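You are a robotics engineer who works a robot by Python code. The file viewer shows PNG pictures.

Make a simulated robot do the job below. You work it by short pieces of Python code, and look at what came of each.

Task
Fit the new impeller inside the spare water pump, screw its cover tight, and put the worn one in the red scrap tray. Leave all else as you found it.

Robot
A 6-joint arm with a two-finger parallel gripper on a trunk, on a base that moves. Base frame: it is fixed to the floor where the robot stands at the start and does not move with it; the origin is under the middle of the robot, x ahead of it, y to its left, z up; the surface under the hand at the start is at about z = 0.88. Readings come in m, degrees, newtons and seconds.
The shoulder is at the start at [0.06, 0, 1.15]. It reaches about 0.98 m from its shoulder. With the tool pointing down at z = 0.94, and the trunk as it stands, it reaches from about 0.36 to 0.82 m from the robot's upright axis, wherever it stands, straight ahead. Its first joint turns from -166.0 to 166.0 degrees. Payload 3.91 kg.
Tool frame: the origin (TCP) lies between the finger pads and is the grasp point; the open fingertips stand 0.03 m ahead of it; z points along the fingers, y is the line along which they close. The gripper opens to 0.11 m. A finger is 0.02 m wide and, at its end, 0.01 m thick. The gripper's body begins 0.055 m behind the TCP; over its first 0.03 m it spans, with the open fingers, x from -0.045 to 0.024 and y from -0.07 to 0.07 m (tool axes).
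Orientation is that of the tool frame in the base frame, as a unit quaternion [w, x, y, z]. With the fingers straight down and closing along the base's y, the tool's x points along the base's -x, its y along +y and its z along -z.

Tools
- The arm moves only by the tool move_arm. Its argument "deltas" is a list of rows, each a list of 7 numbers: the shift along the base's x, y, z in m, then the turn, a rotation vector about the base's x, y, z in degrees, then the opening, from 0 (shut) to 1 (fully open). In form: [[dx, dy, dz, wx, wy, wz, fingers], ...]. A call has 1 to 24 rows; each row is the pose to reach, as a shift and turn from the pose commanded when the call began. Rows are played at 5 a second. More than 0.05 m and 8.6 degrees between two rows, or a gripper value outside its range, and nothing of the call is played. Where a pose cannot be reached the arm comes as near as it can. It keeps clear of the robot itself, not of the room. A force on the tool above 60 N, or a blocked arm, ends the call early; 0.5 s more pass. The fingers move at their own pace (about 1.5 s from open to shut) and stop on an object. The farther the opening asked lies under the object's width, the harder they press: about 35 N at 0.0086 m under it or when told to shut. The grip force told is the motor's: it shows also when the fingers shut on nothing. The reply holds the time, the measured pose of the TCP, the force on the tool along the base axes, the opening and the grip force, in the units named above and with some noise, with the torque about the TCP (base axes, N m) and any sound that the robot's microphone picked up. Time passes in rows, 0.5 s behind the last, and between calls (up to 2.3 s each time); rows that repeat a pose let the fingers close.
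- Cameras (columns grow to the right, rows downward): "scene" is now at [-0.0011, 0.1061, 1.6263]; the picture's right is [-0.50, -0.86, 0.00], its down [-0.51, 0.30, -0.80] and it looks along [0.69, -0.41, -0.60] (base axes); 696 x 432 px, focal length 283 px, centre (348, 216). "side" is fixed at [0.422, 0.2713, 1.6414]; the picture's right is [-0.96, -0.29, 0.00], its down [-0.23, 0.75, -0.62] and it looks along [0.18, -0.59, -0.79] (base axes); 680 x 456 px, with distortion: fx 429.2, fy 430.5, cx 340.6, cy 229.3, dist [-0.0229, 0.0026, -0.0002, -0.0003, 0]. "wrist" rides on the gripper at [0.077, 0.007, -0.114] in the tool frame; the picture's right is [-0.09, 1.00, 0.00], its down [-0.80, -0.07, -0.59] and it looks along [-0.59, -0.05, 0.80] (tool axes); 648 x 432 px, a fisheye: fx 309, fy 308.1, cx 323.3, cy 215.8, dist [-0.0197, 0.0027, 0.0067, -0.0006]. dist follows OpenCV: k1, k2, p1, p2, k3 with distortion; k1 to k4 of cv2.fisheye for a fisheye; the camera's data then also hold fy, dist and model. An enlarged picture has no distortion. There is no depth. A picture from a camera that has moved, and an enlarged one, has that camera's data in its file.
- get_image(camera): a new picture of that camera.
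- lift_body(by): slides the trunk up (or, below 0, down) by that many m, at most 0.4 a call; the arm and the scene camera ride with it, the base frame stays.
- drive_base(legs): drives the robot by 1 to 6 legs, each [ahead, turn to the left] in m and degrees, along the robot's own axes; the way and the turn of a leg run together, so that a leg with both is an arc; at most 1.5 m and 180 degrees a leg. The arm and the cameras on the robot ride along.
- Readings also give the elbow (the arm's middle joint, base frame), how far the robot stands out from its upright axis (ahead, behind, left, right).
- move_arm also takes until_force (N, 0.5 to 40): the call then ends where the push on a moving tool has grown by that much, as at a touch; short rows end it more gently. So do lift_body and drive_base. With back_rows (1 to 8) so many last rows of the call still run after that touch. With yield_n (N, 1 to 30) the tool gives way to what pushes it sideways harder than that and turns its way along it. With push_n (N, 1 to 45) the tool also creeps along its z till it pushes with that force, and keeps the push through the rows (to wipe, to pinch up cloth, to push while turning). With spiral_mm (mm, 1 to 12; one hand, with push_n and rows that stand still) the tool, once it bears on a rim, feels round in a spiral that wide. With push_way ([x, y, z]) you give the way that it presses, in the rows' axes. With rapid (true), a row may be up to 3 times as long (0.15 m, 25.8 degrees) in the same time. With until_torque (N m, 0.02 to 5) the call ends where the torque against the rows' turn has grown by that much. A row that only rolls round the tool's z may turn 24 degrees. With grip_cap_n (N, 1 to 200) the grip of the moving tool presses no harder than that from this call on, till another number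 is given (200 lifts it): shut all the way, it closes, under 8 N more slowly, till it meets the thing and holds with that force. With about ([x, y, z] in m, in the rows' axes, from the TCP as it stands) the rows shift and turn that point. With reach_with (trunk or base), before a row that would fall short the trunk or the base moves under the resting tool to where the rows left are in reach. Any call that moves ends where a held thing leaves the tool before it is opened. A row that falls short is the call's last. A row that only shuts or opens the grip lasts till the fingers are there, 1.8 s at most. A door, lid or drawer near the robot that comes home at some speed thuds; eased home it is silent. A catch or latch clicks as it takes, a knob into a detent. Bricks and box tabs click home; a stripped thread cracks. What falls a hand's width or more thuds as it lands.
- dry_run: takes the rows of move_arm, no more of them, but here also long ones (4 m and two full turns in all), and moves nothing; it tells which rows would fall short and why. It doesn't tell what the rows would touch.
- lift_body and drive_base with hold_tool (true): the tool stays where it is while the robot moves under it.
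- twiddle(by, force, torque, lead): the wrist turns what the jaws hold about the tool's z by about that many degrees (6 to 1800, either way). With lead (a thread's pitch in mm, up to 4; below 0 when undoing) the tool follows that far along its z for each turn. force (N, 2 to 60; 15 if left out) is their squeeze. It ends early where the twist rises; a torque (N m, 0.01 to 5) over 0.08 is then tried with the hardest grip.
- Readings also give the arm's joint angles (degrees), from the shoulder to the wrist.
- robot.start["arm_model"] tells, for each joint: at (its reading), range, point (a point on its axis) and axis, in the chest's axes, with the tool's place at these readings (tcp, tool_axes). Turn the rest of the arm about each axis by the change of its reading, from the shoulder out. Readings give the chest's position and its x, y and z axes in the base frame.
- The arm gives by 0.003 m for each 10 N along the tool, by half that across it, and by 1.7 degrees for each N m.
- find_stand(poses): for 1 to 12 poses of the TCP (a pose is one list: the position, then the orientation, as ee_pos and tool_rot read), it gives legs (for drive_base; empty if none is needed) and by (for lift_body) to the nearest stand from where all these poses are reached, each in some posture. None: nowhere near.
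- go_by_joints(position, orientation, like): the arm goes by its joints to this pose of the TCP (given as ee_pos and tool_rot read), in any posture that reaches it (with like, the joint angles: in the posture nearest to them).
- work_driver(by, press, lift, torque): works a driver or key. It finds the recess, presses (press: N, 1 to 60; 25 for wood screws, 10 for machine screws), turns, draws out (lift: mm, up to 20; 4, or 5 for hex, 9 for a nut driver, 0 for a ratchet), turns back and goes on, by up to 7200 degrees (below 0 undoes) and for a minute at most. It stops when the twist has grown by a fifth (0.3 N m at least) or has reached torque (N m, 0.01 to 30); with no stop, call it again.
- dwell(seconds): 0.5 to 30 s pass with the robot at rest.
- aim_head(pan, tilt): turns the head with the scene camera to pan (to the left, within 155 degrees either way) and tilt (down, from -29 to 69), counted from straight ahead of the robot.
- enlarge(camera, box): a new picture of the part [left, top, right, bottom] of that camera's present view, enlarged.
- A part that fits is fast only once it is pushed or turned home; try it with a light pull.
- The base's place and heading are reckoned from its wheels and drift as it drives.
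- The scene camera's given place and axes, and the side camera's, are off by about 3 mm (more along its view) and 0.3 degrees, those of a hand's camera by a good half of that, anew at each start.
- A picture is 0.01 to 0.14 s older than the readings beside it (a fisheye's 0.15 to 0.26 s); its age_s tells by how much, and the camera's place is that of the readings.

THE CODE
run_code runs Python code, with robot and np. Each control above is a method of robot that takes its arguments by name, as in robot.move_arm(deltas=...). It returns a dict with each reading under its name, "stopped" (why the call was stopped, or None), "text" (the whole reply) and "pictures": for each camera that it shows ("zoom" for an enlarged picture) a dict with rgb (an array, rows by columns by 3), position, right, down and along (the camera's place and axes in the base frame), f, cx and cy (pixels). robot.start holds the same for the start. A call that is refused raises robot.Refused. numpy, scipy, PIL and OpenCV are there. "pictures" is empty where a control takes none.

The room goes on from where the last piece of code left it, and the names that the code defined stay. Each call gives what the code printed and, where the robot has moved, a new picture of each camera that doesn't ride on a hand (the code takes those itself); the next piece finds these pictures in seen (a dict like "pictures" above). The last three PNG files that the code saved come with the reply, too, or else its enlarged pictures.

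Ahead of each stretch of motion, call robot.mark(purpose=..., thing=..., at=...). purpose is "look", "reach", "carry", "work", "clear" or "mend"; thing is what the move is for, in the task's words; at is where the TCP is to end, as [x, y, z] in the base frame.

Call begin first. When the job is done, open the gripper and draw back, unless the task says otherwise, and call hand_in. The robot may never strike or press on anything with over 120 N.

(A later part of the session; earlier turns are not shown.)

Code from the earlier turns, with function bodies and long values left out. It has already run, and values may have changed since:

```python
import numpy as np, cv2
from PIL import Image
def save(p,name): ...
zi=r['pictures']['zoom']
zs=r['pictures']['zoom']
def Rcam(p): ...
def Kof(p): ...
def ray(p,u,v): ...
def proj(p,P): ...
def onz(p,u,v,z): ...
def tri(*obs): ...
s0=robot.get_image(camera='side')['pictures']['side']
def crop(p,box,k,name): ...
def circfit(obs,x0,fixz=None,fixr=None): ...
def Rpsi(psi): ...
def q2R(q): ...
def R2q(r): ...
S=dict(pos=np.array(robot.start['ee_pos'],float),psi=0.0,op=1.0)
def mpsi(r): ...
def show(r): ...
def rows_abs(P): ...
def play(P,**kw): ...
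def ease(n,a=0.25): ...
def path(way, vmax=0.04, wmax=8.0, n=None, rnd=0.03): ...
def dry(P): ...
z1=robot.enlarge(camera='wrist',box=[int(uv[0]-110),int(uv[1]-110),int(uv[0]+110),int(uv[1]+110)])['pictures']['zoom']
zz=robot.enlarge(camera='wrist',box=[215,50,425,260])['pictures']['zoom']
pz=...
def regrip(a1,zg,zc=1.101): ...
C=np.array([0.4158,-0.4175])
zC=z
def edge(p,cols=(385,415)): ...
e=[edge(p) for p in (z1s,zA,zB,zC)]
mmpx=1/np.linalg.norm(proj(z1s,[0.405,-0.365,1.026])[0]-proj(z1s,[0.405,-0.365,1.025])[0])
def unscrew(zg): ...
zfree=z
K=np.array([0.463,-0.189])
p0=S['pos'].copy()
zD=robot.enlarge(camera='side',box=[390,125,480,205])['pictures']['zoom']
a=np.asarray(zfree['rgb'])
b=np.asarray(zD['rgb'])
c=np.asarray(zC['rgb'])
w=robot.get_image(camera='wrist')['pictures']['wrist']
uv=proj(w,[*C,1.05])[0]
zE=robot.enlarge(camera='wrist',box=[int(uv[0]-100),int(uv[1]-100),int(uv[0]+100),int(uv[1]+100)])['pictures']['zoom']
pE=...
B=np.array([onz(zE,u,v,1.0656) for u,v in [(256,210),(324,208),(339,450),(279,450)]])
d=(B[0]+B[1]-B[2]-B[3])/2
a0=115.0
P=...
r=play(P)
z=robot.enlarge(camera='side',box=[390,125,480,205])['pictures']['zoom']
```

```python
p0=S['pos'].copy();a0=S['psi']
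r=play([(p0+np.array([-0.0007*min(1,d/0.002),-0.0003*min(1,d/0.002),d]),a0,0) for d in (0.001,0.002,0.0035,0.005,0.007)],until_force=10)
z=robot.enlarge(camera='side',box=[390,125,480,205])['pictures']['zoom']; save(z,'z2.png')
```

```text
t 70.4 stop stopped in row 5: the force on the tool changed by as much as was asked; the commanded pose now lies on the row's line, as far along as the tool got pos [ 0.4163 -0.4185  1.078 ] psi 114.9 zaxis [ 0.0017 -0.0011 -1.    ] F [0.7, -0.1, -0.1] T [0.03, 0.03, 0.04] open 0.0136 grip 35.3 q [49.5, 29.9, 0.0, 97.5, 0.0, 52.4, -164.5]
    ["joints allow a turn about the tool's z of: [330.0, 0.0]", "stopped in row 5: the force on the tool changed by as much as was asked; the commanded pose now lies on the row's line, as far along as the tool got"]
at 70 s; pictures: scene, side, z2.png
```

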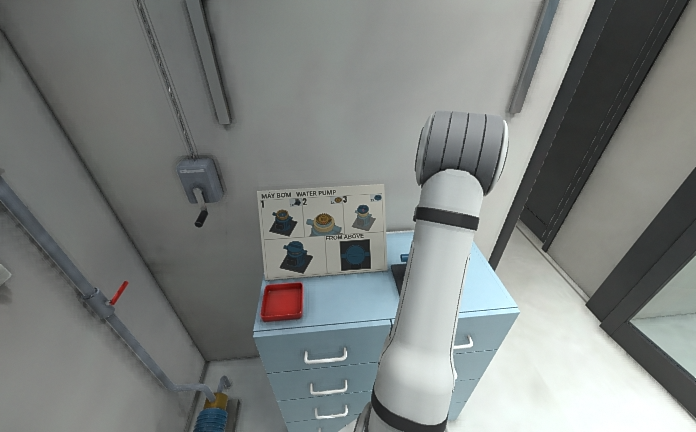

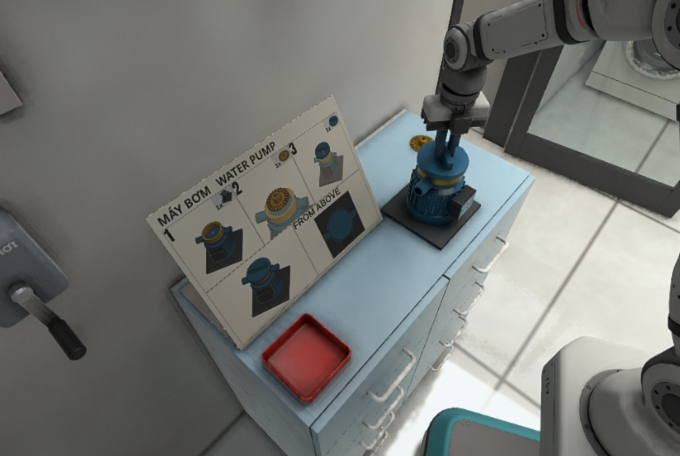

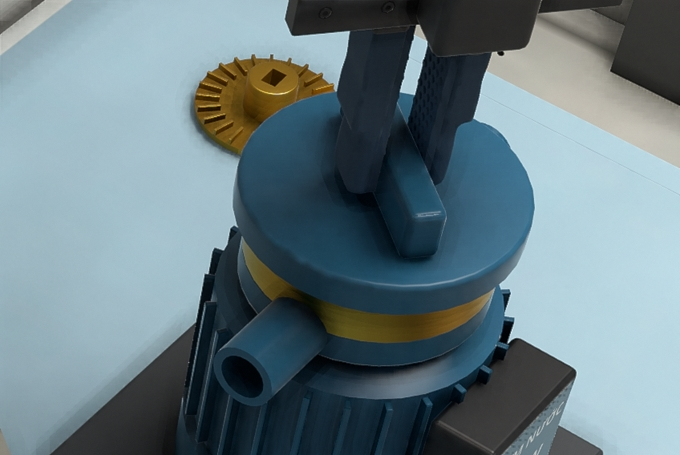

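```python
p0=S['pos'].copy();a0=S['psi']
P=[(p0+np.array([0,0,d]),a0+a,0) for d,a in ((0.001,2),(0.002,4),(0.003,5.5),(0.0035,6.3))]
r=play(P)
z=robot.enlarge(camera='side',box=[390,125,480,205])['pictures']['zoom']; save(z,'z2.png'); print((e[0]-edge(z))*mmpx)
```

```text
t 71.4 stop None pos [ 0.4175 -0.4186  1.0794] psi 121.2 zaxis [-0.0017  0.001  -1.    ] F [-0.9, 0.8, -3.4] T [0.01, 0.01, -0.02] open 0.0136 grip 34.7 q [49.5, 29.9, 0.0, 97.3, -0.1, 52.9, -170.6]
    ["joints allow a turn about the tool's z of: [340.0, 0.0]"]
7.735789760905489
at 71 s; pictures: scene, side, z2.png
```

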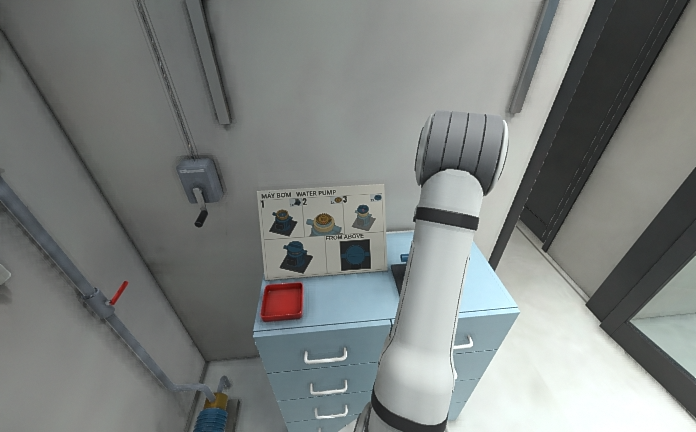

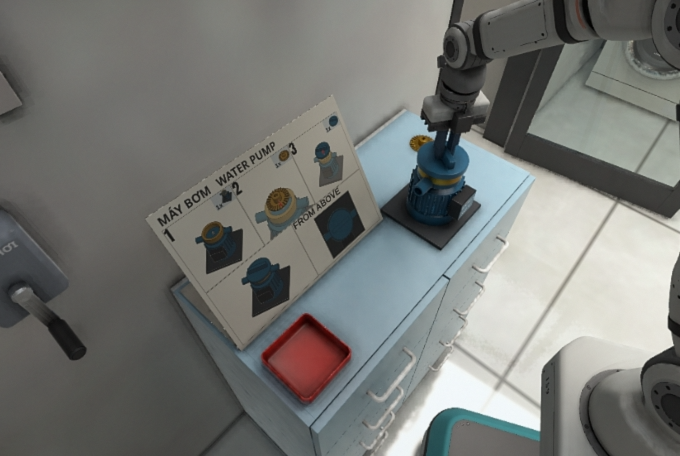

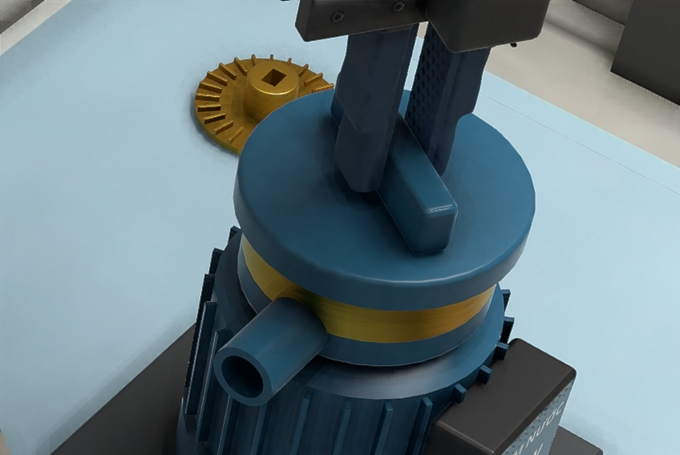

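```python
robot.mark(purpose='carry',thing='pump cover',at=[*K,0.93])
p0=S['pos'].copy();a0=S['psi']
r=play([(p0+np.array([0,0,d]),a0,0) for d in (0.0015,0.003,0.005,0.007,0.009,0.011,0.0135,0.016,0.019,0.022)],until_force=6)
z=robot.enlarge(camera='side',box=[390,125,480,205])['pictures']['zoom']; save(z,'z2.png')
```

```text
t 73.9 stop None pos [ 0.4161 -0.4183  1.1028] psi 121.2 zaxis [-0.0017  0.001  -1.    ] F [0.1, -0.4, -3.1] T [0.03, 0.01, 0.0] open 0.0136 grip 34.4 q [49.5, 28.1, 0.0, 96.0, -0.1, 55.9, -170.7]
    ["joints allow a turn about the tool's z of: [340.0, 0.0]"]
at 74 s; pictures: scene, side, z2.png
```

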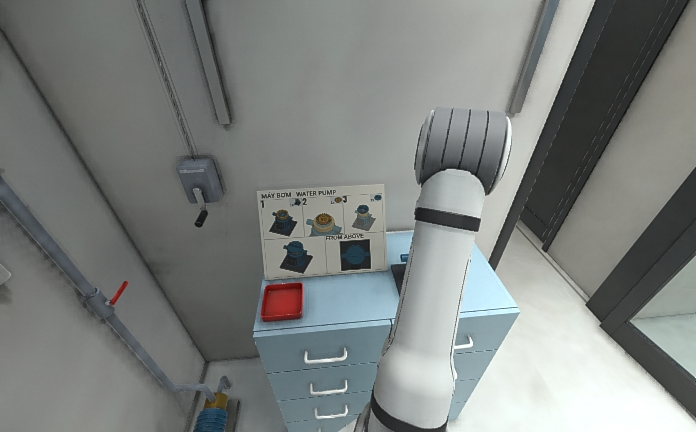

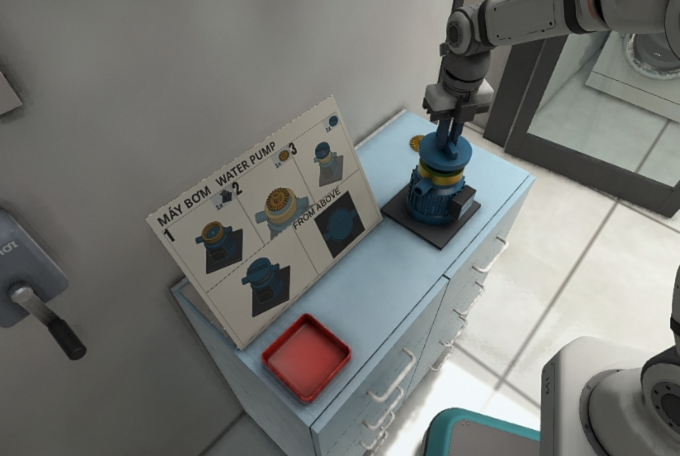

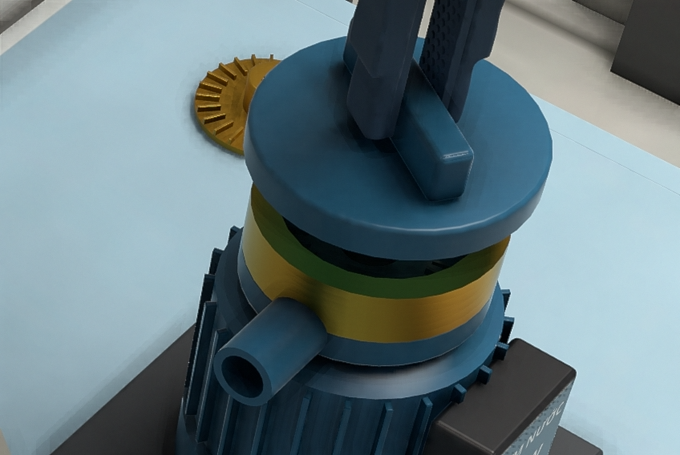

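```python
zcov=robot.enlarge(camera='wrist',box=[215,50,425,260])['pictures']['zoom']; rcov=r
a0=S['psi']
P=path([([0.418,-0.41,1.135],a0,0),([0.448,-0.26,1.125],a0,0),([*K,1.06],a0,0),([*K,0.945],a0,0)],rnd=0.035,vmax=0.034);print(len(P))
r=play(P)
zo=robot.enlarge(camera='side',box=[410,135,470,195])['pictures']['zoom']; save(zo,'z2.png')
z=robot.enlarge(camera='side',box=[320,200,440,320])['pictures']['zoom']; save(z,'z1.png')
```

```text
14
t 77.3 stop None pos [ 0.4639 -0.1879  0.9467] psi 121.2 zaxis [-0.0017  0.001  -1.    ] F [0.0, 0.0, -2.6] T [0.0, -0.01, 0.0] open 0.0136 grip 35.1 q [25.0, 32.8, 0.0, 121.0, -0.1, 26.2, -146.1]
    ["joints allow a turn about the tool's z of: [320.0, -20.0]"]
at 77 s; pictures: scene, side, z2.png, z1.png
```

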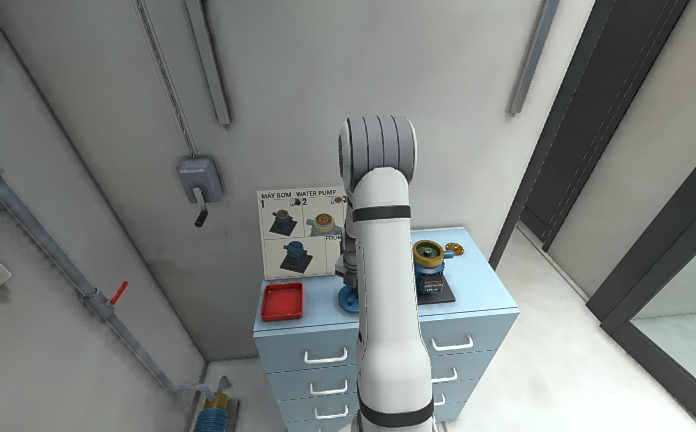

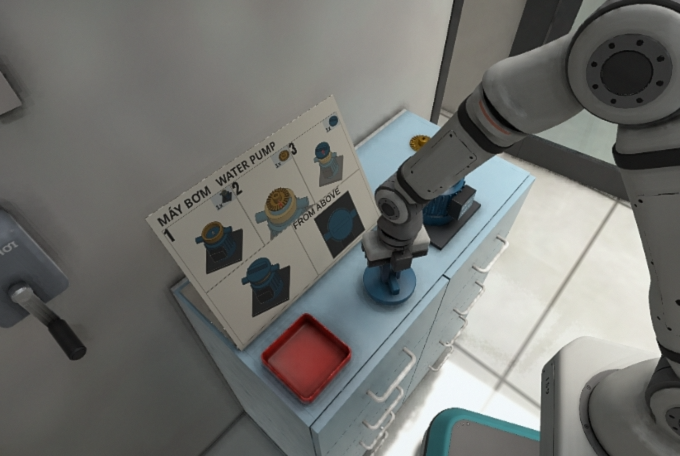

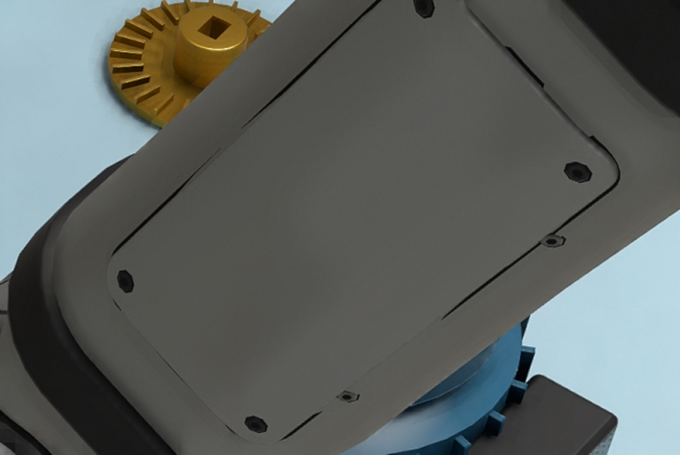

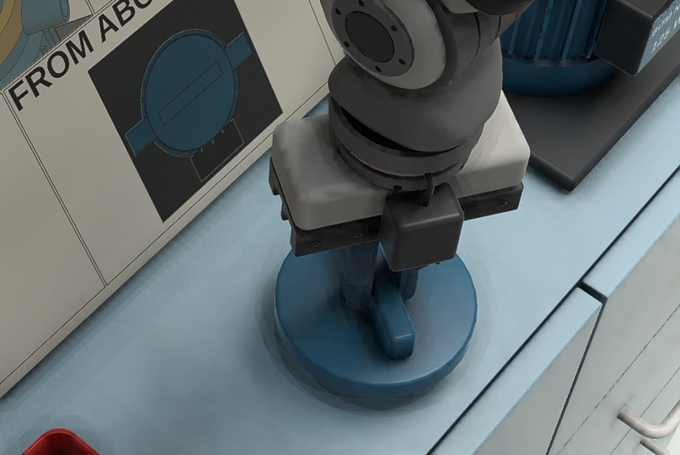

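```python
zsc=robot.enlarge(camera='scene',box=[400,228,480,278])['pictures']['zoom']; save(zsc,'z1.png')
a0=S['psi']; p0=S['pos'].copy()
r=play([([*K,z_],a0,0) for z_ in (0.940,0.935,0.931,0.928,0.926,0.924,0.922,0.920,0.918,0.916,0.914)],until_force=4)
rK=r
z=robot.enlarge(camera='side',box=[350,245,430,315])['pictures']['zoom']; save(z,'z2.png')
```

```text
t 79.2 stop stopped in row 7: the force on the tool changed by as much as was asked; the commanded pose now lies on the row's line, as far along as the tool got pos [ 0.4643 -0.1877  0.9276] psi 121.2 zaxis [ 0.0017 -0.001  -1.    ] F [0.4, 0.6, -1.2] T [-0.03, -0.04, 0.04] open 0.0136 grip 35.1 q [25.0, 35.0, 0.0, 121.1, -0.2, 23.9, -146.1]
    ["joints allow a turn about the tool's z of: [320.0, -20.0]", "stopped in row 7: the force on the tool changed by as much as was asked; the commanded pose now lies on the row's line, as far along as the tool got"]
at 79 s; pictures: scene, side, z1.png, z2.png
```

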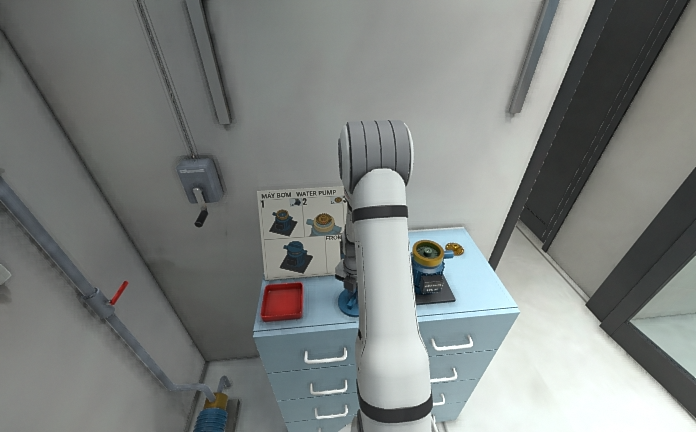

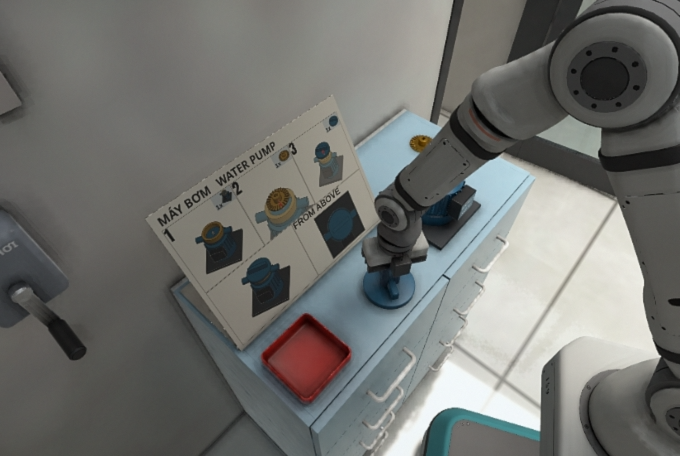

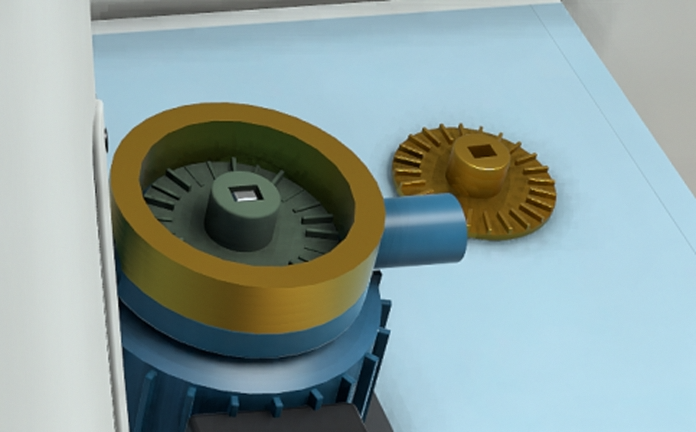

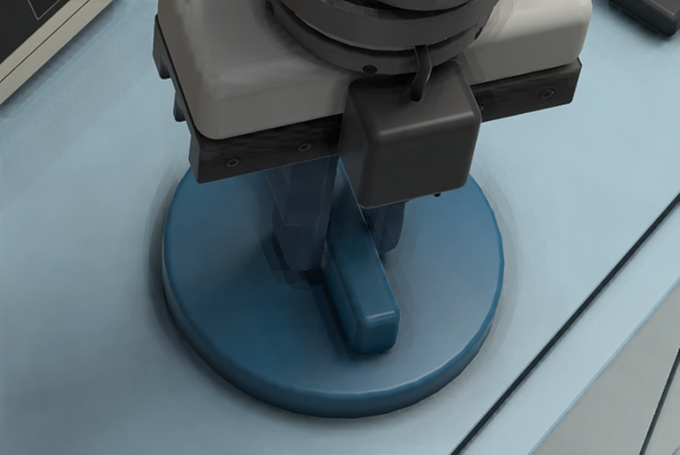

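```python
rim_o=[(111,175),(125,138),(160,113),(215,102),(270,111),(330,138),(372,180),(385,215),(372,253),(330,279),(275,287),(210,275),(150,243),(120,207)]
rim_i=[(140,180),(152,146),(180,127),(220,121),(270,130),(320,156),(348,190),(355,215),(343,243),(310,262),(270,267),(220,259),(172,234),(147,205)]
hub=[(212,190),(222,175),(245,171),(268,180),(280,197),(272,212),(248,216),(224,207)]
rim_s=[(253,215),(268,243),(300,274),(340,292),(385,299),(430,294),(470,278),(498,257)]
for z_ in (1.032,1.036,1.040):
    print(z_,circfit([(zsc,rim_o)],[0.41,-0.42,1.05,0.045],fixz=z_)[0],circfit([(zsc,rim_i)],[0.41,-0.42,1.05,0.045],fixz=z_)[0])
for z_ in (1.024,1.028,1.032,1.036):
    print('hub',z_,circfit([(zsc,hub)],[0.41,-0.42,1.05,0.012],fixz=z_)[0])
def sq(p,pts,z_):
    B=np.array([onz(p,u,v,z_) for u,v in pts])[:,:2]; c=B.mean(0); d=B-c
    a=np.degrees(np.angle(np.sum((d[:,0]+1j*d[:,1])**4)))/4+45
    return c,a%90,np.linalg.norm(d,axis=1).mean()*2**.5
print('worn',sq(zsc,[(228,187),(255,184),(264,199),(237,203)],1.03))
print('new scene',sq(zsc,[(467,147),(490,144),(497,155),(474,158)],0.903))
print('new side',sq(zi,[(321,171),(347,182),(327,203),(303,192)],0.903))
print('new hub',tri((zsc,482,151),(zi,324.5,187),(z1,620,547)))
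print('new hub',tri((zsc,482,151),(zi,324.5,187)))
```

```text
1.032 [ 0.4187 -0.4206  1.05    0.0465] [ 0.4185 -0.4202  1.05    0.0367]
1.036 [ 0.4159 -0.4171  1.078   0.0462] [ 0.4157 -0.4166  1.05    0.0365]
1.04 [ 0.413  -0.4135  1.05    0.0459] [ 0.4128 -0.4131  1.05    0.0362]
hub 1.024 [ 0.4235 -0.427   1.05    0.0117]
hub 1.028 [ 0.4207 -0.4234  1.05    0.0116]
hub 1.032 [ 0.4179 -0.4199  1.0506  0.0115]
hub 1.036 [ 0.4151 -0.4163  1.0502  0.0115]
worn (array([ 0.4194, -0.4217]), np.float64(69.73070722379298), np.float64(0.009081854582373391))
new scene (array([ 0.477 , -0.6414]), np.float64(67.62565256767905), np.float64(0.009123088331260085))
new side (array([ 0.4697, -0.6387]), np.float64(70.92959172295369), np.float64(0.008953260214288175))
new hub (array([ 0.4699, -0.6283,  0.9124]), [0.0023, 0.001, 0.0019])
new hub (array([ 0.4695, -0.6292,  0.9127]), [0.0015, 0.0015])
at 79 s; pictures: none, as the robot has not moved
```

```python
zK=robot.enlarge(camera='wrist',box=[215,50,425,260])['pictures']['zoom']
Kp=S['pos'].copy(); Kpsi=S['psi']
robot.mark(purpose='clear',thing='pump cover',at=[Kp[0],Kp[1],0.975])
r=play([(Kp,Kpsi,0.33)])
robot.mark(purpose='reach',thing='worn impeller',at=[*C,1.051])
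P=path([([Kp[0],Kp[1],1.0],Kpsi,0.33),([0.45,-0.25,1.125],110,0.33),([*C,1.125],90,0.33),([*C,1.095],90,0.33)],rnd=0.04,vmax=0.04);print(len(P))
r=play(P)
w=robot.get_image(camera='wrist')['pictures']['wrist']; save(w,'w.png')
uv=proj(w,[*C,1.033])[0]
zW=robot.enlarge(camera='wrist',box=[int(uv[0]-85),int(uv[1]-85),int(uv[0]+85),int(uv[1]+85)])['pictures']['zoom']; save(zW,'z1.png'); rW=r
zWs=robot.enlarge(camera='side',box=[400,125,475,195])['pictures']['zoom']; save(zWs,'z2.png')
```

```text
t 80.3 stop None pos [ 0.4646 -0.1877  0.9273] psi 121.2 zaxis [-0.001  -0.0017 -1.    ] F [0.1, 0.2, 0.6] T [-0.03, -0.02, -0.02] open 0.0365 grip 0.0 q [25.0, 35.1, 0.0, 121.0, -0.2, 23.9, -146.0]
    ['mean force: [-0.5, 0.28, -0.3]', "joints allow a turn about the tool's z of: [320.0, -20.0]"]
12
t 83.3 stop None pos [ 0.4174 -0.4189  1.0947] psi 90.2 zaxis [-0.0042 -0.0042 -1.    ] F [0.9, 0.0, -0.9] T [0.01, 0.0, -0.02] open 0.0365 grip 0.0 q [49.4, 28.8, 0.0, 96.4, -0.5, 54.7, -139.4]
    ["joints allow a turn about the tool's z of: [310.0, -30.0]"]
at 83 s; pictures: scene, side, w.png, z1.png, z2.png
```

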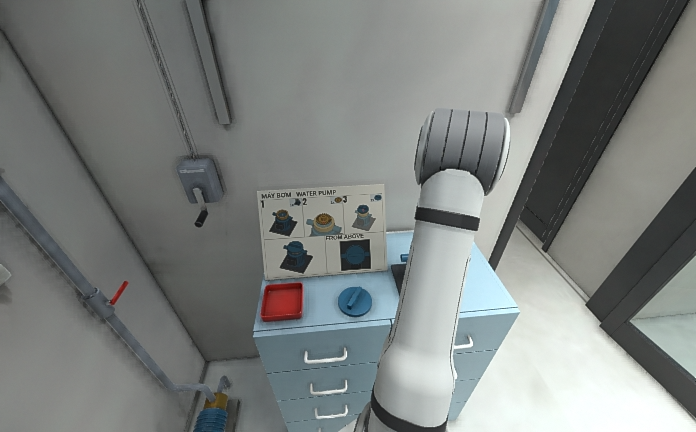

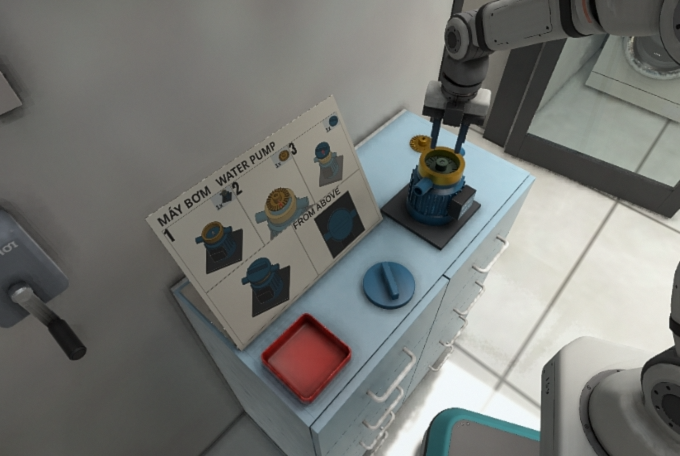

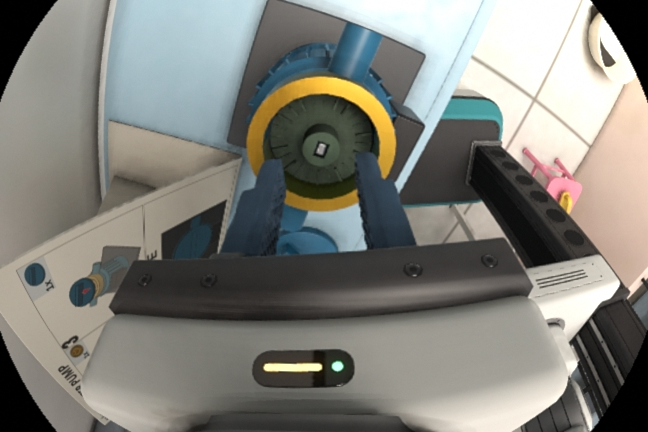

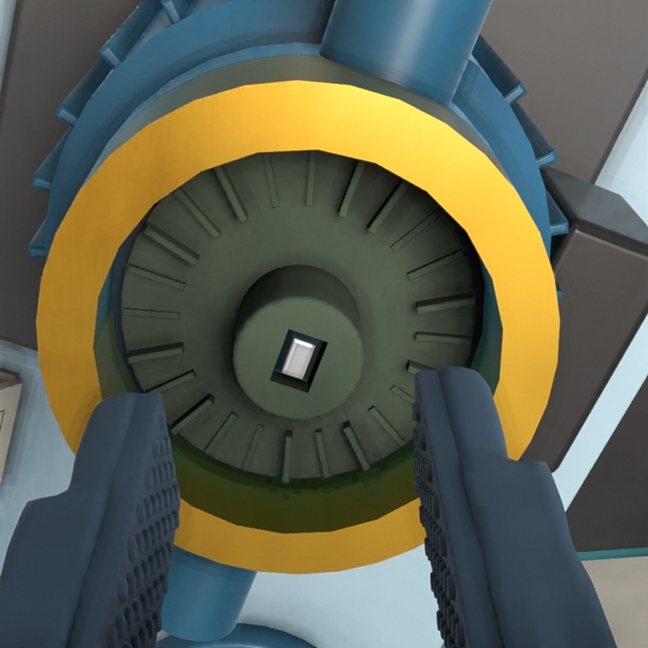

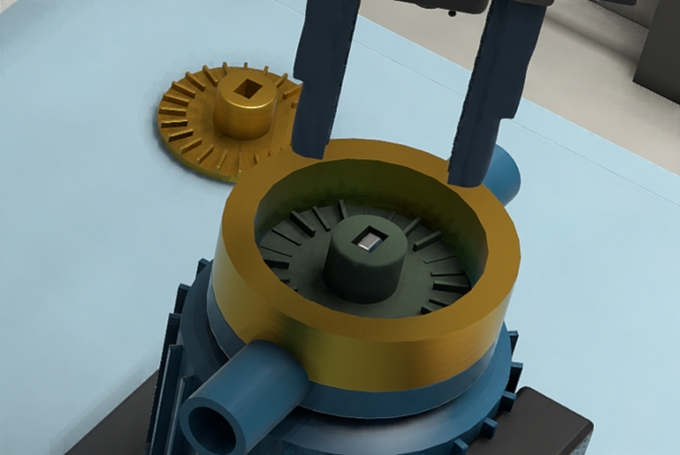

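```python
uv=proj(w,[0.417,-0.418,1.035])[0]; print(uv)
zH=robot.enlarge(camera='wrist',box=[320-30,148-30,320+30,148+30])['pictures']['zoom']; save(zH,'z1.png')
print({k:v for k,v in zH.items() if k!='rgb'})
zHs=robot.enlarge(camera='side',box=[405,128,465,173])['pictures']['zoom']; save(zHs,'z2.png')
ro=[(38,322),(52,240),(88,172),(150,120),(225,90),(300,80),(380,89),(452,121),(515,180),(548,250),(560,330),(550,400),(420,547),(360,567),(300,573),(240,568),(180,547),(48,395)]
ri=[(94,345),(100,290),(120,245),(155,203),(205,170),(260,154),(320,150),(375,162),(425,193),(468,232),(495,285),(503,335),(380,518),(335,530),(285,533),(235,523),(190,503)]
for z_ in (1.034,1.036,1.038): print(z_,circfit([(zW,ro)],[0.41,-0.42,1.05,0.045],fixz=z_)[0],circfit([(zW,ri)],[0.41,-0.42,1.05,0.045],fixz=z_)[0])
```

```text
[326.2511 148.8432]
{'position': array([ 0.4132, -0.4948,  1.2108]), 'right': array([-0.9963,  0.0853,  0.0054]), 'down': array([0.072 , 0.8051, 0.5888]), 'along': array([ 0.0459,  0.5871, -0.8083]), 'f': 2417.3, 'cx': 350.8, 'cy': 872.5, 'age_s': 0.203}
1.034 [ 0.4199 -0.4168  1.0499  0.0472] [ 0.4201 -0.4166  2.2537  0.0369]
1.036 [ 0.4198 -0.4177  1.0312  0.0467] [ 0.42   -0.4175  1.05    0.0365]
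1.038 [ 0.4197 -0.4186  1.05    0.0461] [ 0.4199 -0.4184  1.0594  0.0361]
at 83 s; pictures: z1.png, z2.png
```

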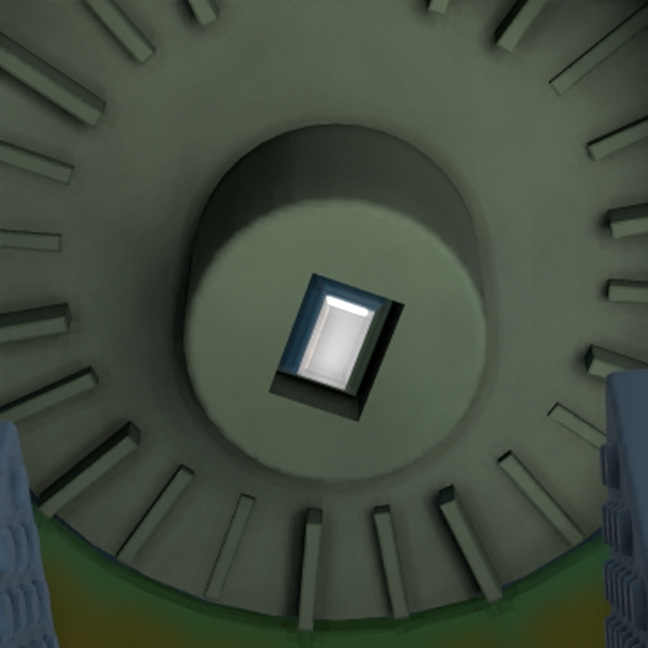

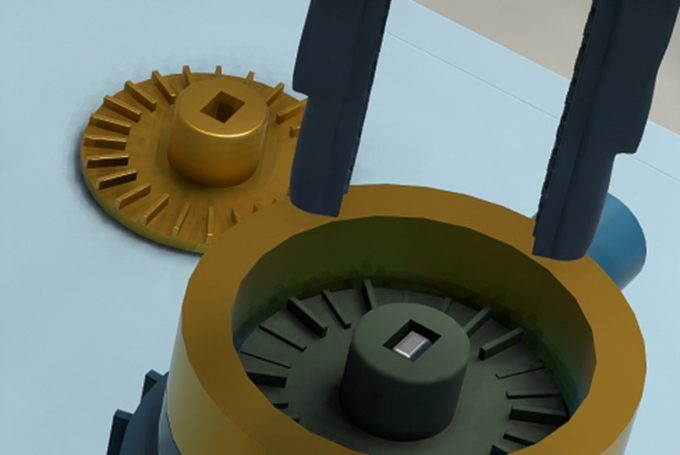

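```python
def rect(p,pts,z_):
    B=np.array([onz(p,u,v,z_) for u,v in pts])[:,:2]; c=B.mean(0)
    a=((B[1]-B[0])+(B[2]-B[3]))/2; b=((B[3]-B[0])+(B[2]-B[1]))/2
    if np.linalg.norm(a)>np.linalg.norm(b): a,b=b,a
    ang_b=np.degrees(np.arctan2(b[1],b[0]))%180; ang_a=(np.degrees(np.arctan2(a[1],a[0]))+90)%180
    return c,round(ang_b,1),round(ang_a,1),round(np.linalg.norm(a)*1e3,2),round(np.linalg.norm(b)*1e3,2)
hole=[(313,273),(404,303),(359,421),(269,392)]
for z_ in (1.032,1.034,1.036): print('hole',z_,rect(zH,hole,z_))
print('shaft',rect(zH,[(326,294),(375,311),(344,390),(297,374)],1.031))
print('side worn',rect(zHs,[(411,319),(441,336),(412,362),(382,345)],1.035))
print('side new',rect(zHs,[(220,90),(245,102),(224,123),(199,111)],0.908))
print('hub tri',tri((zH,336.3,347),(zHs,411.5,340.5),(zsc,246,193)))
M=q2R(rW['tool_rot']).as_matrix(); T=np.array(rW['ee_pos'])
for sy in(-1,1): print(proj(zW,T+M@np.array([0.01,sy*rW['opening']/2,0.03])))
def intool(p,rr,u,v,zt):
    M=q2R(rr['tool_rot']).as_matrix(); T=np.array(rr['ee_pos']); o,d=ray(p,u,v); o=M.T@(o-T); d=M.T@d
    return o+d*(zt-o[2])/d[2]
print('tips',intool(zW,rW,160,394,0.03),intool(zW,rW,415,371,0.03))
print('hole in tool',intool(zH,rW,336.3,347,T[2]-1.035))
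```

```text
hole 1.032 (array([ 0.4201, -0.4161]), np.float64(65.5), np.float64(65.8), np.float64(7.57), np.float64(10.61))
hole 1.034 (array([ 0.4201, -0.417 ]), np.float64(65.5), np.float64(65.8), np.float64(7.48), np.float64(10.49))
hole 1.036 (array([ 0.42  , -0.4179]), np.float64(65.5), np.float64(65.8), np.float64(7.4), np.float64(10.37))
shaft (array([ 0.4202, -0.4161]), np.float64(65.4), np.float64(64.8), np.float64(4.05), np.float64(7.14))
side worn (array([ 0.4117, -0.4151]), np.float64(64.4), np.float64(63.7), np.float64(7.34), np.float64(10.4))
side new (array([ 0.4696, -0.6324]), np.float64(69.1), np.float64(68.1), np.float64(7.56), np.float64(10.48))
hub tri (array([ 0.416 , -0.4171,  1.0343]), [0.0041, 0.0043, 0.0007])
[[189.7329 379.538 ]]
[[430.9334 359.2543]]
tips [ 0.008  -0.0232  0.03  ] [0.0083 0.0158 0.03  ]
hole in tool [-0.0016 -0.0029  0.0597]
at 83 s; pictures: none, as the robot has not moved
```

```python
def handpic(p):
    q=dict(p); q.update(position=np.array([0.077,0.007,-0.114]),right=np.array([-0.0871,0.9962,-0.0006]),down=np.array([-0.8012,-0.0703,-0.5942]),along=np.array([-0.592,-0.0513,0.8043])); return q
def it(p,u,v,zt): return onz(handpic(p),u,v,zt)
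print('tips zW',it(zW,160,394,0.03),it(zW,415,371,0.03))
print('tips z1',it(z1,205,410,0.03),it(z1,441,390,0.03))
print('tips zE',it(zE,232,457,0.03),it(zE,335,450,0.03))
print('tips outer zW',it(zW,100,400,0.03),it(zW,478,370,0.03))
for zt in (0.058,0.060,0.062): print('hole',it(zH,336.3,347,zt), rect(handpic(zH),hole,zt))
for nm,p in (('cover in hand',zz),):
    for zt in (0.032,0.0335,0.035): print(nm,circfit([(handpic(p),pz)],[0,0,0.03,0.05],fixz=zt)[0])
print('rim',[circfit([(handpic(zW),ro)],[0,0,0.03,0.05],fixz=zt)[0] for zt in (0.057,0.059,0.061)])
print(S)
```

```text
tips zW [ 0.0091 -0.0209  0.03  ] [0.0094 0.0177 0.03  ]
tips z1 [ 0.009  -0.0262  0.03  ] [0.0092 0.0232 0.03  ]
tips zE [ 0.0089 -0.0112  0.03  ] [0.0087 0.0084 0.03  ]
tips outer zW [ 0.0089 -0.0301  0.03  ] [0.0088 0.0271 0.03  ]
hole [ 0.0001 -0.0007  0.058 ] (array([ 0.    , -0.0008]), np.float64(24.5), np.float64(24.3), np.float64(7.3), np.float64(10.27))
hole [-0.0008 -0.0008  0.06  ] (array([-0.0009, -0.0008]), np.float64(24.5), np.float64(24.3), np.float64(7.39), np.float64(10.39))
hole [-0.0017 -0.0009  0.062 ] (array([-0.0018, -0.0009]), np.float64(24.5), np.float64(24.3), np.float64(7.47), np.float64(10.51))
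cover in hand [ 0.0005 -0.0013  0.0283  0.0504]
cover in hand [-0.0003 -0.0014  0.03    0.0509]
cover in hand [-0.0011 -0.0015  0.0229  0.0515]
rim [array([ 0.0002, -0.0006,  0.03  ,  0.0459]), array([-0.0007, -0.0007,  0.03  ,  0.0464]), array([-0.0016, -0.0008,  0.03  ,  0.0469])]
{'pos': array([ 0.4158, -0.4175,  1.095 ]), 'psi': np.float64(90.0), 'op': np.float64(0.33)}
at 83 s; pictures: none, as the robot has not moved
```

```python
H=np.array([0.4151,-0.4162])
P=[([*H,z_],90,o) for z_,o in ((1.088,0.3),(1.076,0.3),(1.065,0.3),(1.057,0.3),(1.0538,0.3))]+[([*H,1.0538],90,0)]
r=play(P); rG=r
zG=robot.enlarge(camera='wrist',box=[318-45,158-45,318+45,158+45])['pictures']['zoom']; save(zG,'z1.png')
zGs=robot.enlarge(camera='side',box=[400,125,475,195])['pictures']['zoom']; save(zGs,'z2.png')
```

```text
t 85.2 stop None pos [ 0.4167 -0.4161  1.0531] psi 90.2 zaxis [-0.0042 -0.0071 -1.    ] F [2.1, 0.2, 0.4] T [0.03, -0.02, -0.04] open 0.0241 grip 35.3 q [49.4, 31.6, 0.0, 99.0, -0.5, 49.2, -139.3]
    ["joints allow a turn about the tool's z of: [310.0, -30.0]"]
at 85 s; pictures: scene, side, z1.png, z2.png
```

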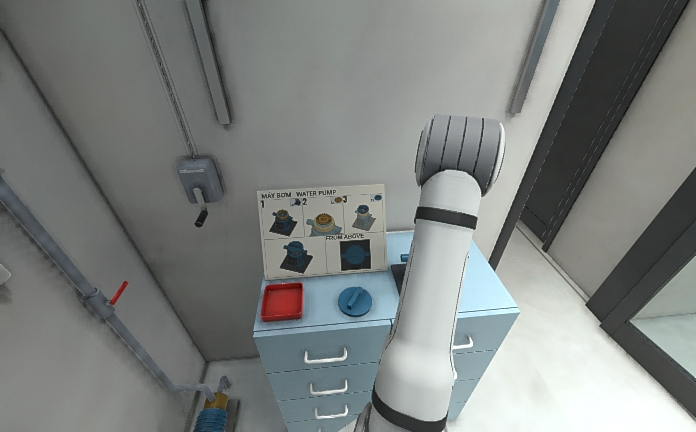

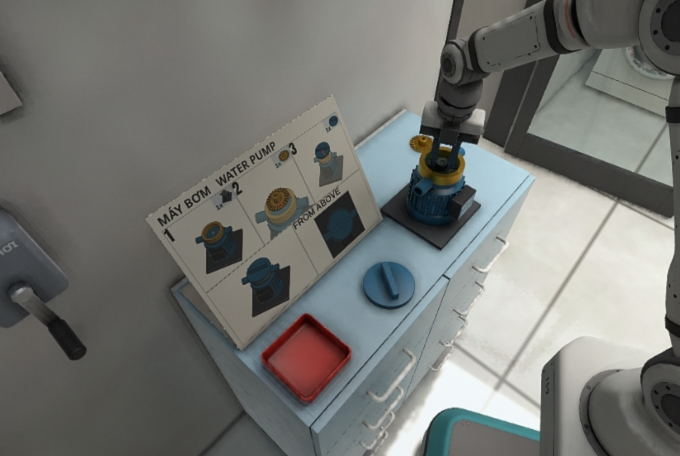

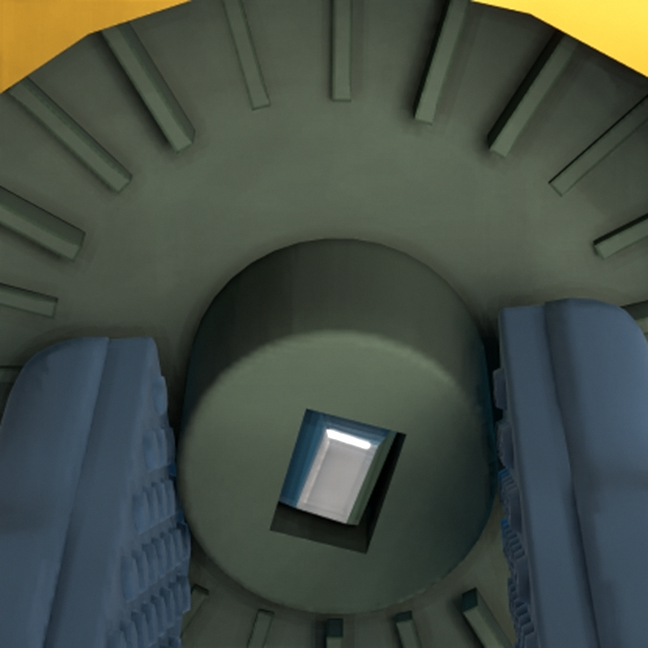

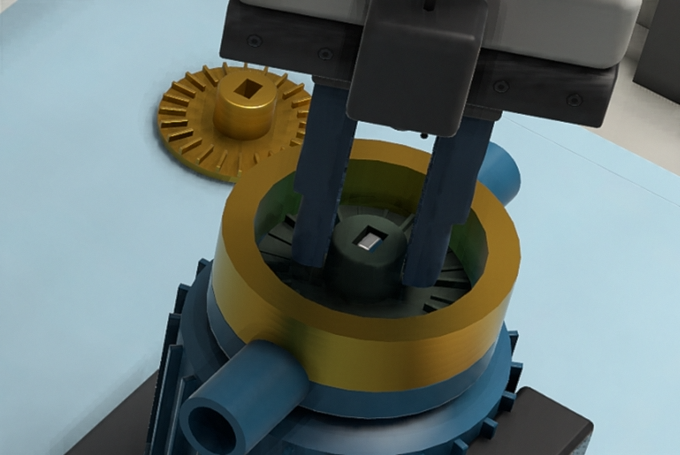

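```python
holeG=[(307,408),(406,433),(367,553),(270,530)]
for zt in (0.017,0.018,0.019,0.020): print(zt,rect(handpic(zG),holeG,zt))
print('tray',tri((zs,188,293),(s0,262,355)),tri((zs,287,290),(s0,306,313)),tri((zs,287,377),(s0,352,351)),tri((zs,175,384),(s0,308,403)))
Tr=np.array([0.571,0.002])
robot.mark(purpose='carry',thing='worn impeller',at=[*Tr,0.926])
Hs=H+np.array([0.0003,0])
r=play([([*Hs,1.0538+d],90,0) for d in (0.002,0.005,0.009,0.013,0.018,0.023,0.028,0.033,0.038)],until_force=15)
z=robot.enlarge(camera='side',box=[400,125,475,195])['pictures']['zoom']; save(z,'z2.png')
```

```text
0.017 (array([ 0.0031, -0.0012]), np.float64(20.8), np.float64(20.6), np.float64(7.25), np.float64(10.24))
0.018 (array([ 0.0025, -0.0012]), np.float64(20.8), np.float64(20.6), np.float64(7.3), np.float64(10.31))
0.019 (array([ 0.0019, -0.0013]), np.float64(20.8), np.float64(20.6), np.float64(7.36), np.float64(10.39))
0.02 (array([ 0.0014, -0.0014]), np.float64(20.8), np.float64(20.6), np.float64(7.41), np.float64(10.47))
tray (array([0.6359, 0.0341, 0.9265]), [0.0016, 0.0016]) (array([ 0.5935, -0.0703,  0.9125]), [0.0019, 0.0019]) (array([ 0.4909, -0.0267,  0.9029]), [0.0008, 0.0008]) (array([0.5355, 0.0823, 0.9124]), [0.0025, 0.0025])
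t 87.5 stop None pos [ 0.4151 -0.4179  1.0907] psi 90.2 zaxis [-0.0042 -0.0042 -1.    ] F [-0.1, -0.2, -1.5] T [0.0, -0.03, 0.01] open 0.0241 grip 34.3 q [49.6, 28.6, 0.0, 97.2, -0.3, 54.0, -139.5]
    ["joints allow a turn about the tool's z of: [310.0, -30.0]"]
at 88 s; pictures: scene, side, z2.png
```

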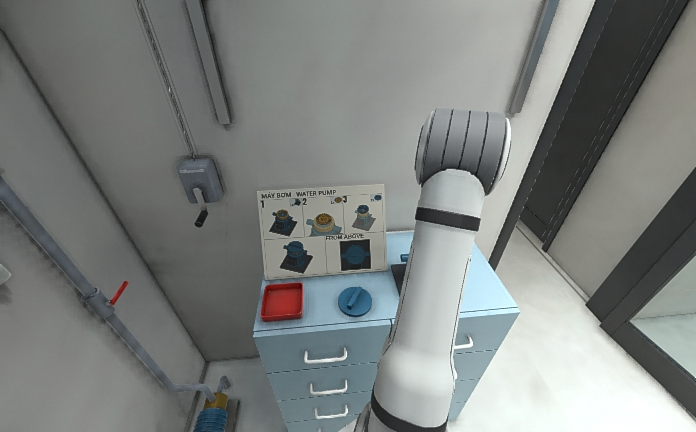

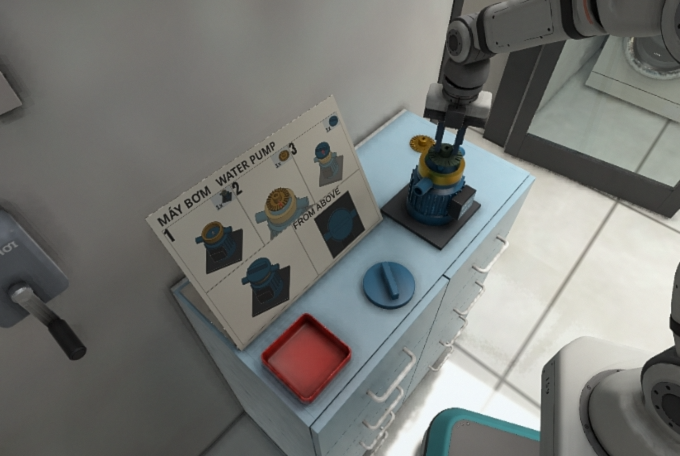

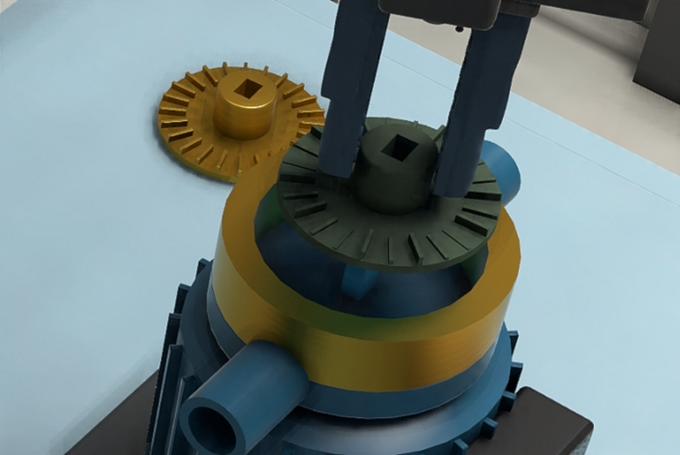

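```python
zG2=robot.enlarge(camera='wrist',box=[318-45,158-45,318+45,158+45])['pictures']['zoom']
a=np.mean([onz(s0,u,v,0.908) for u,v in [(262,355),(306,313),(352,351),(308,403)]],0); b=np.mean([onz(zs,u,v,0.908) for u,v in [(188,293),(287,290),(287,377),(175,384)]],0); print(a,b)
Tr=((a+b)/2)[:2]
robot.mark(purpose='carry',thing='worn impeller',at=[*Tr,0.926])
P=path([([0.418,-0.41,1.118],90,0),([0.46,-0.27,1.11],90,0),([Tr[0],Tr[1]-0.005,1.02],90,0),([*Tr,0.945],90,0)],rnd=0.04,vmax=0.04);print(len(P))
r=play(P)
zsh=robot.enlarge(camera='scene',box=[405,232,475,274])['pictures']['zoom']; save(zsh,'z1.png')
zshs=robot.enlarge(camera='side',box=[405,130,470,180])['pictures']['zoom']; save(zshs,'z2.png')
w=robot.get_image(camera='wrist')['pictures']['wrist']; save(w,'w.png')
```

```text
[0.565  0.0047 0.908 ] [0.5701 0.0027 0.908 ]
16
t 91.2 stop None pos [0.5669 0.0035 0.9435] psi 90.2 zaxis [-0.0028 -0.0028 -1.    ] F [-1.4, -0.2, -1.7] T [-0.03, -0.02, 0.02] open 0.0241 grip 35.5 q [-0.5, 38.2, 0.0, 109.5, -0.4, 32.4, -89.2]
    ["joints allow a turn about the tool's z of: [260.0, -80.0]"]
at 91 s; pictures: scene, side, z1.png, z2.png, w.png
```

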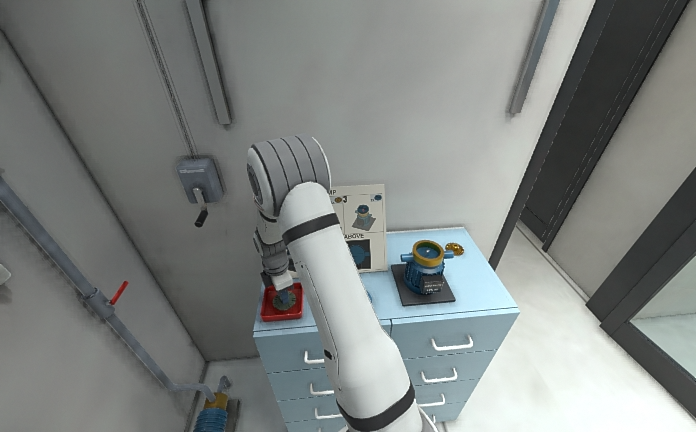

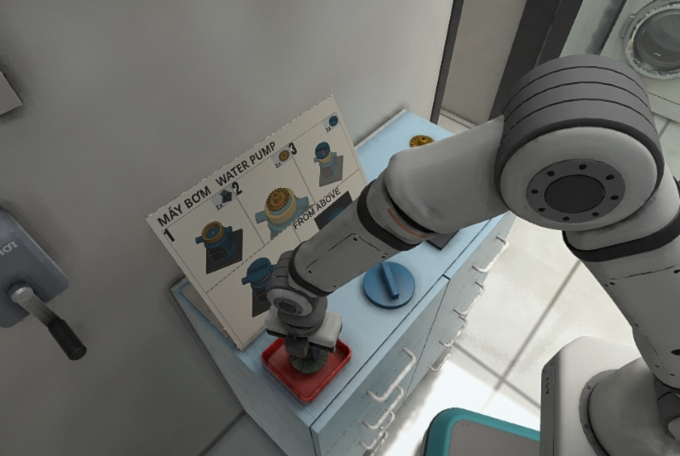

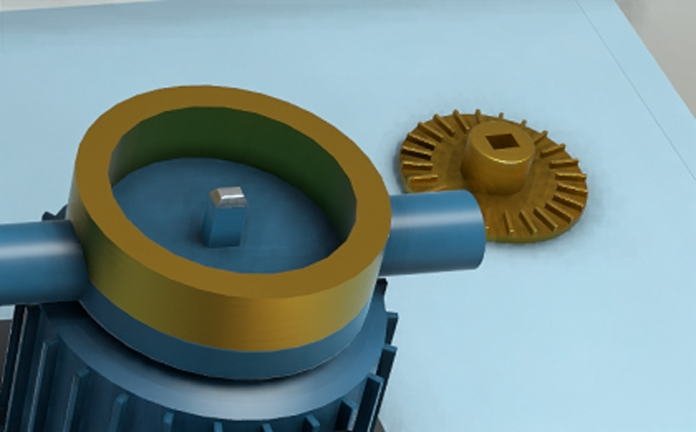

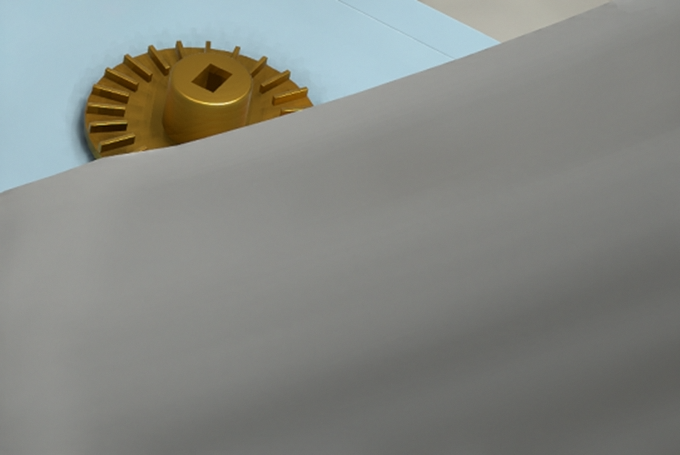

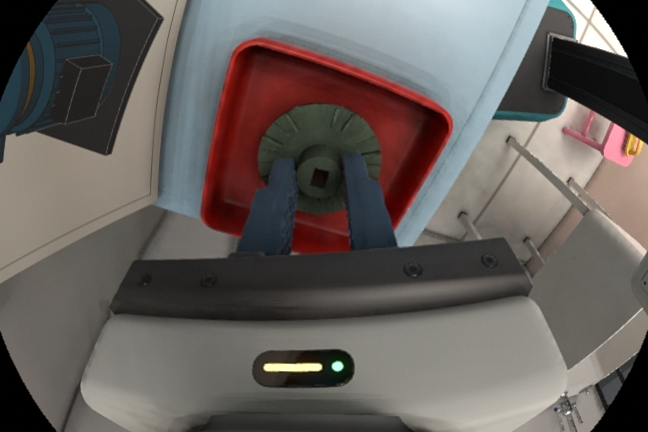

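```python
r=play([([*Tr,z_],90,0) for z_ in (0.940,0.935,0.931,0.928,0.926,0.924,0.922,0.920,0.918,0.916,0.914,0.912)],until_force=3.5)
rT=r
zsh2=robot.enlarge(camera='scene',box=[414,238,444,262])['pictures']['zoom']; save(zsh2,'z1.png')
zN=robot.enlarge(camera='scene',box=[440,238,470,260])['pictures']['zoom']; save(zN,'z2.png')
```

```text
t 92.9 stop stopped in row 6: the force on the tool changed by as much as was asked; the commanded pose now lies on the row's line, as far along as the tool got pos [0.5667 0.0032 0.9281] psi 90.2 zaxis [-0.0042 -0.0042 -1.    ] F [0.3, 0.8, -1.3] T [0.0, 0.0, -0.01] open 0.0241 grip 34.9 q [-0.5, 40.1, 0.0, 109.2, -0.5, 30.8, -89.2]
    ["joints allow a turn about the tool's z of: [260.0, -80.0]", "stopped in row 6: the force on the tool changed by as much as was asked; the commanded pose now lies on the row's line, as far along as the tool got"]
at 93 s; pictures: scene, side, z1.png, z2.png
```

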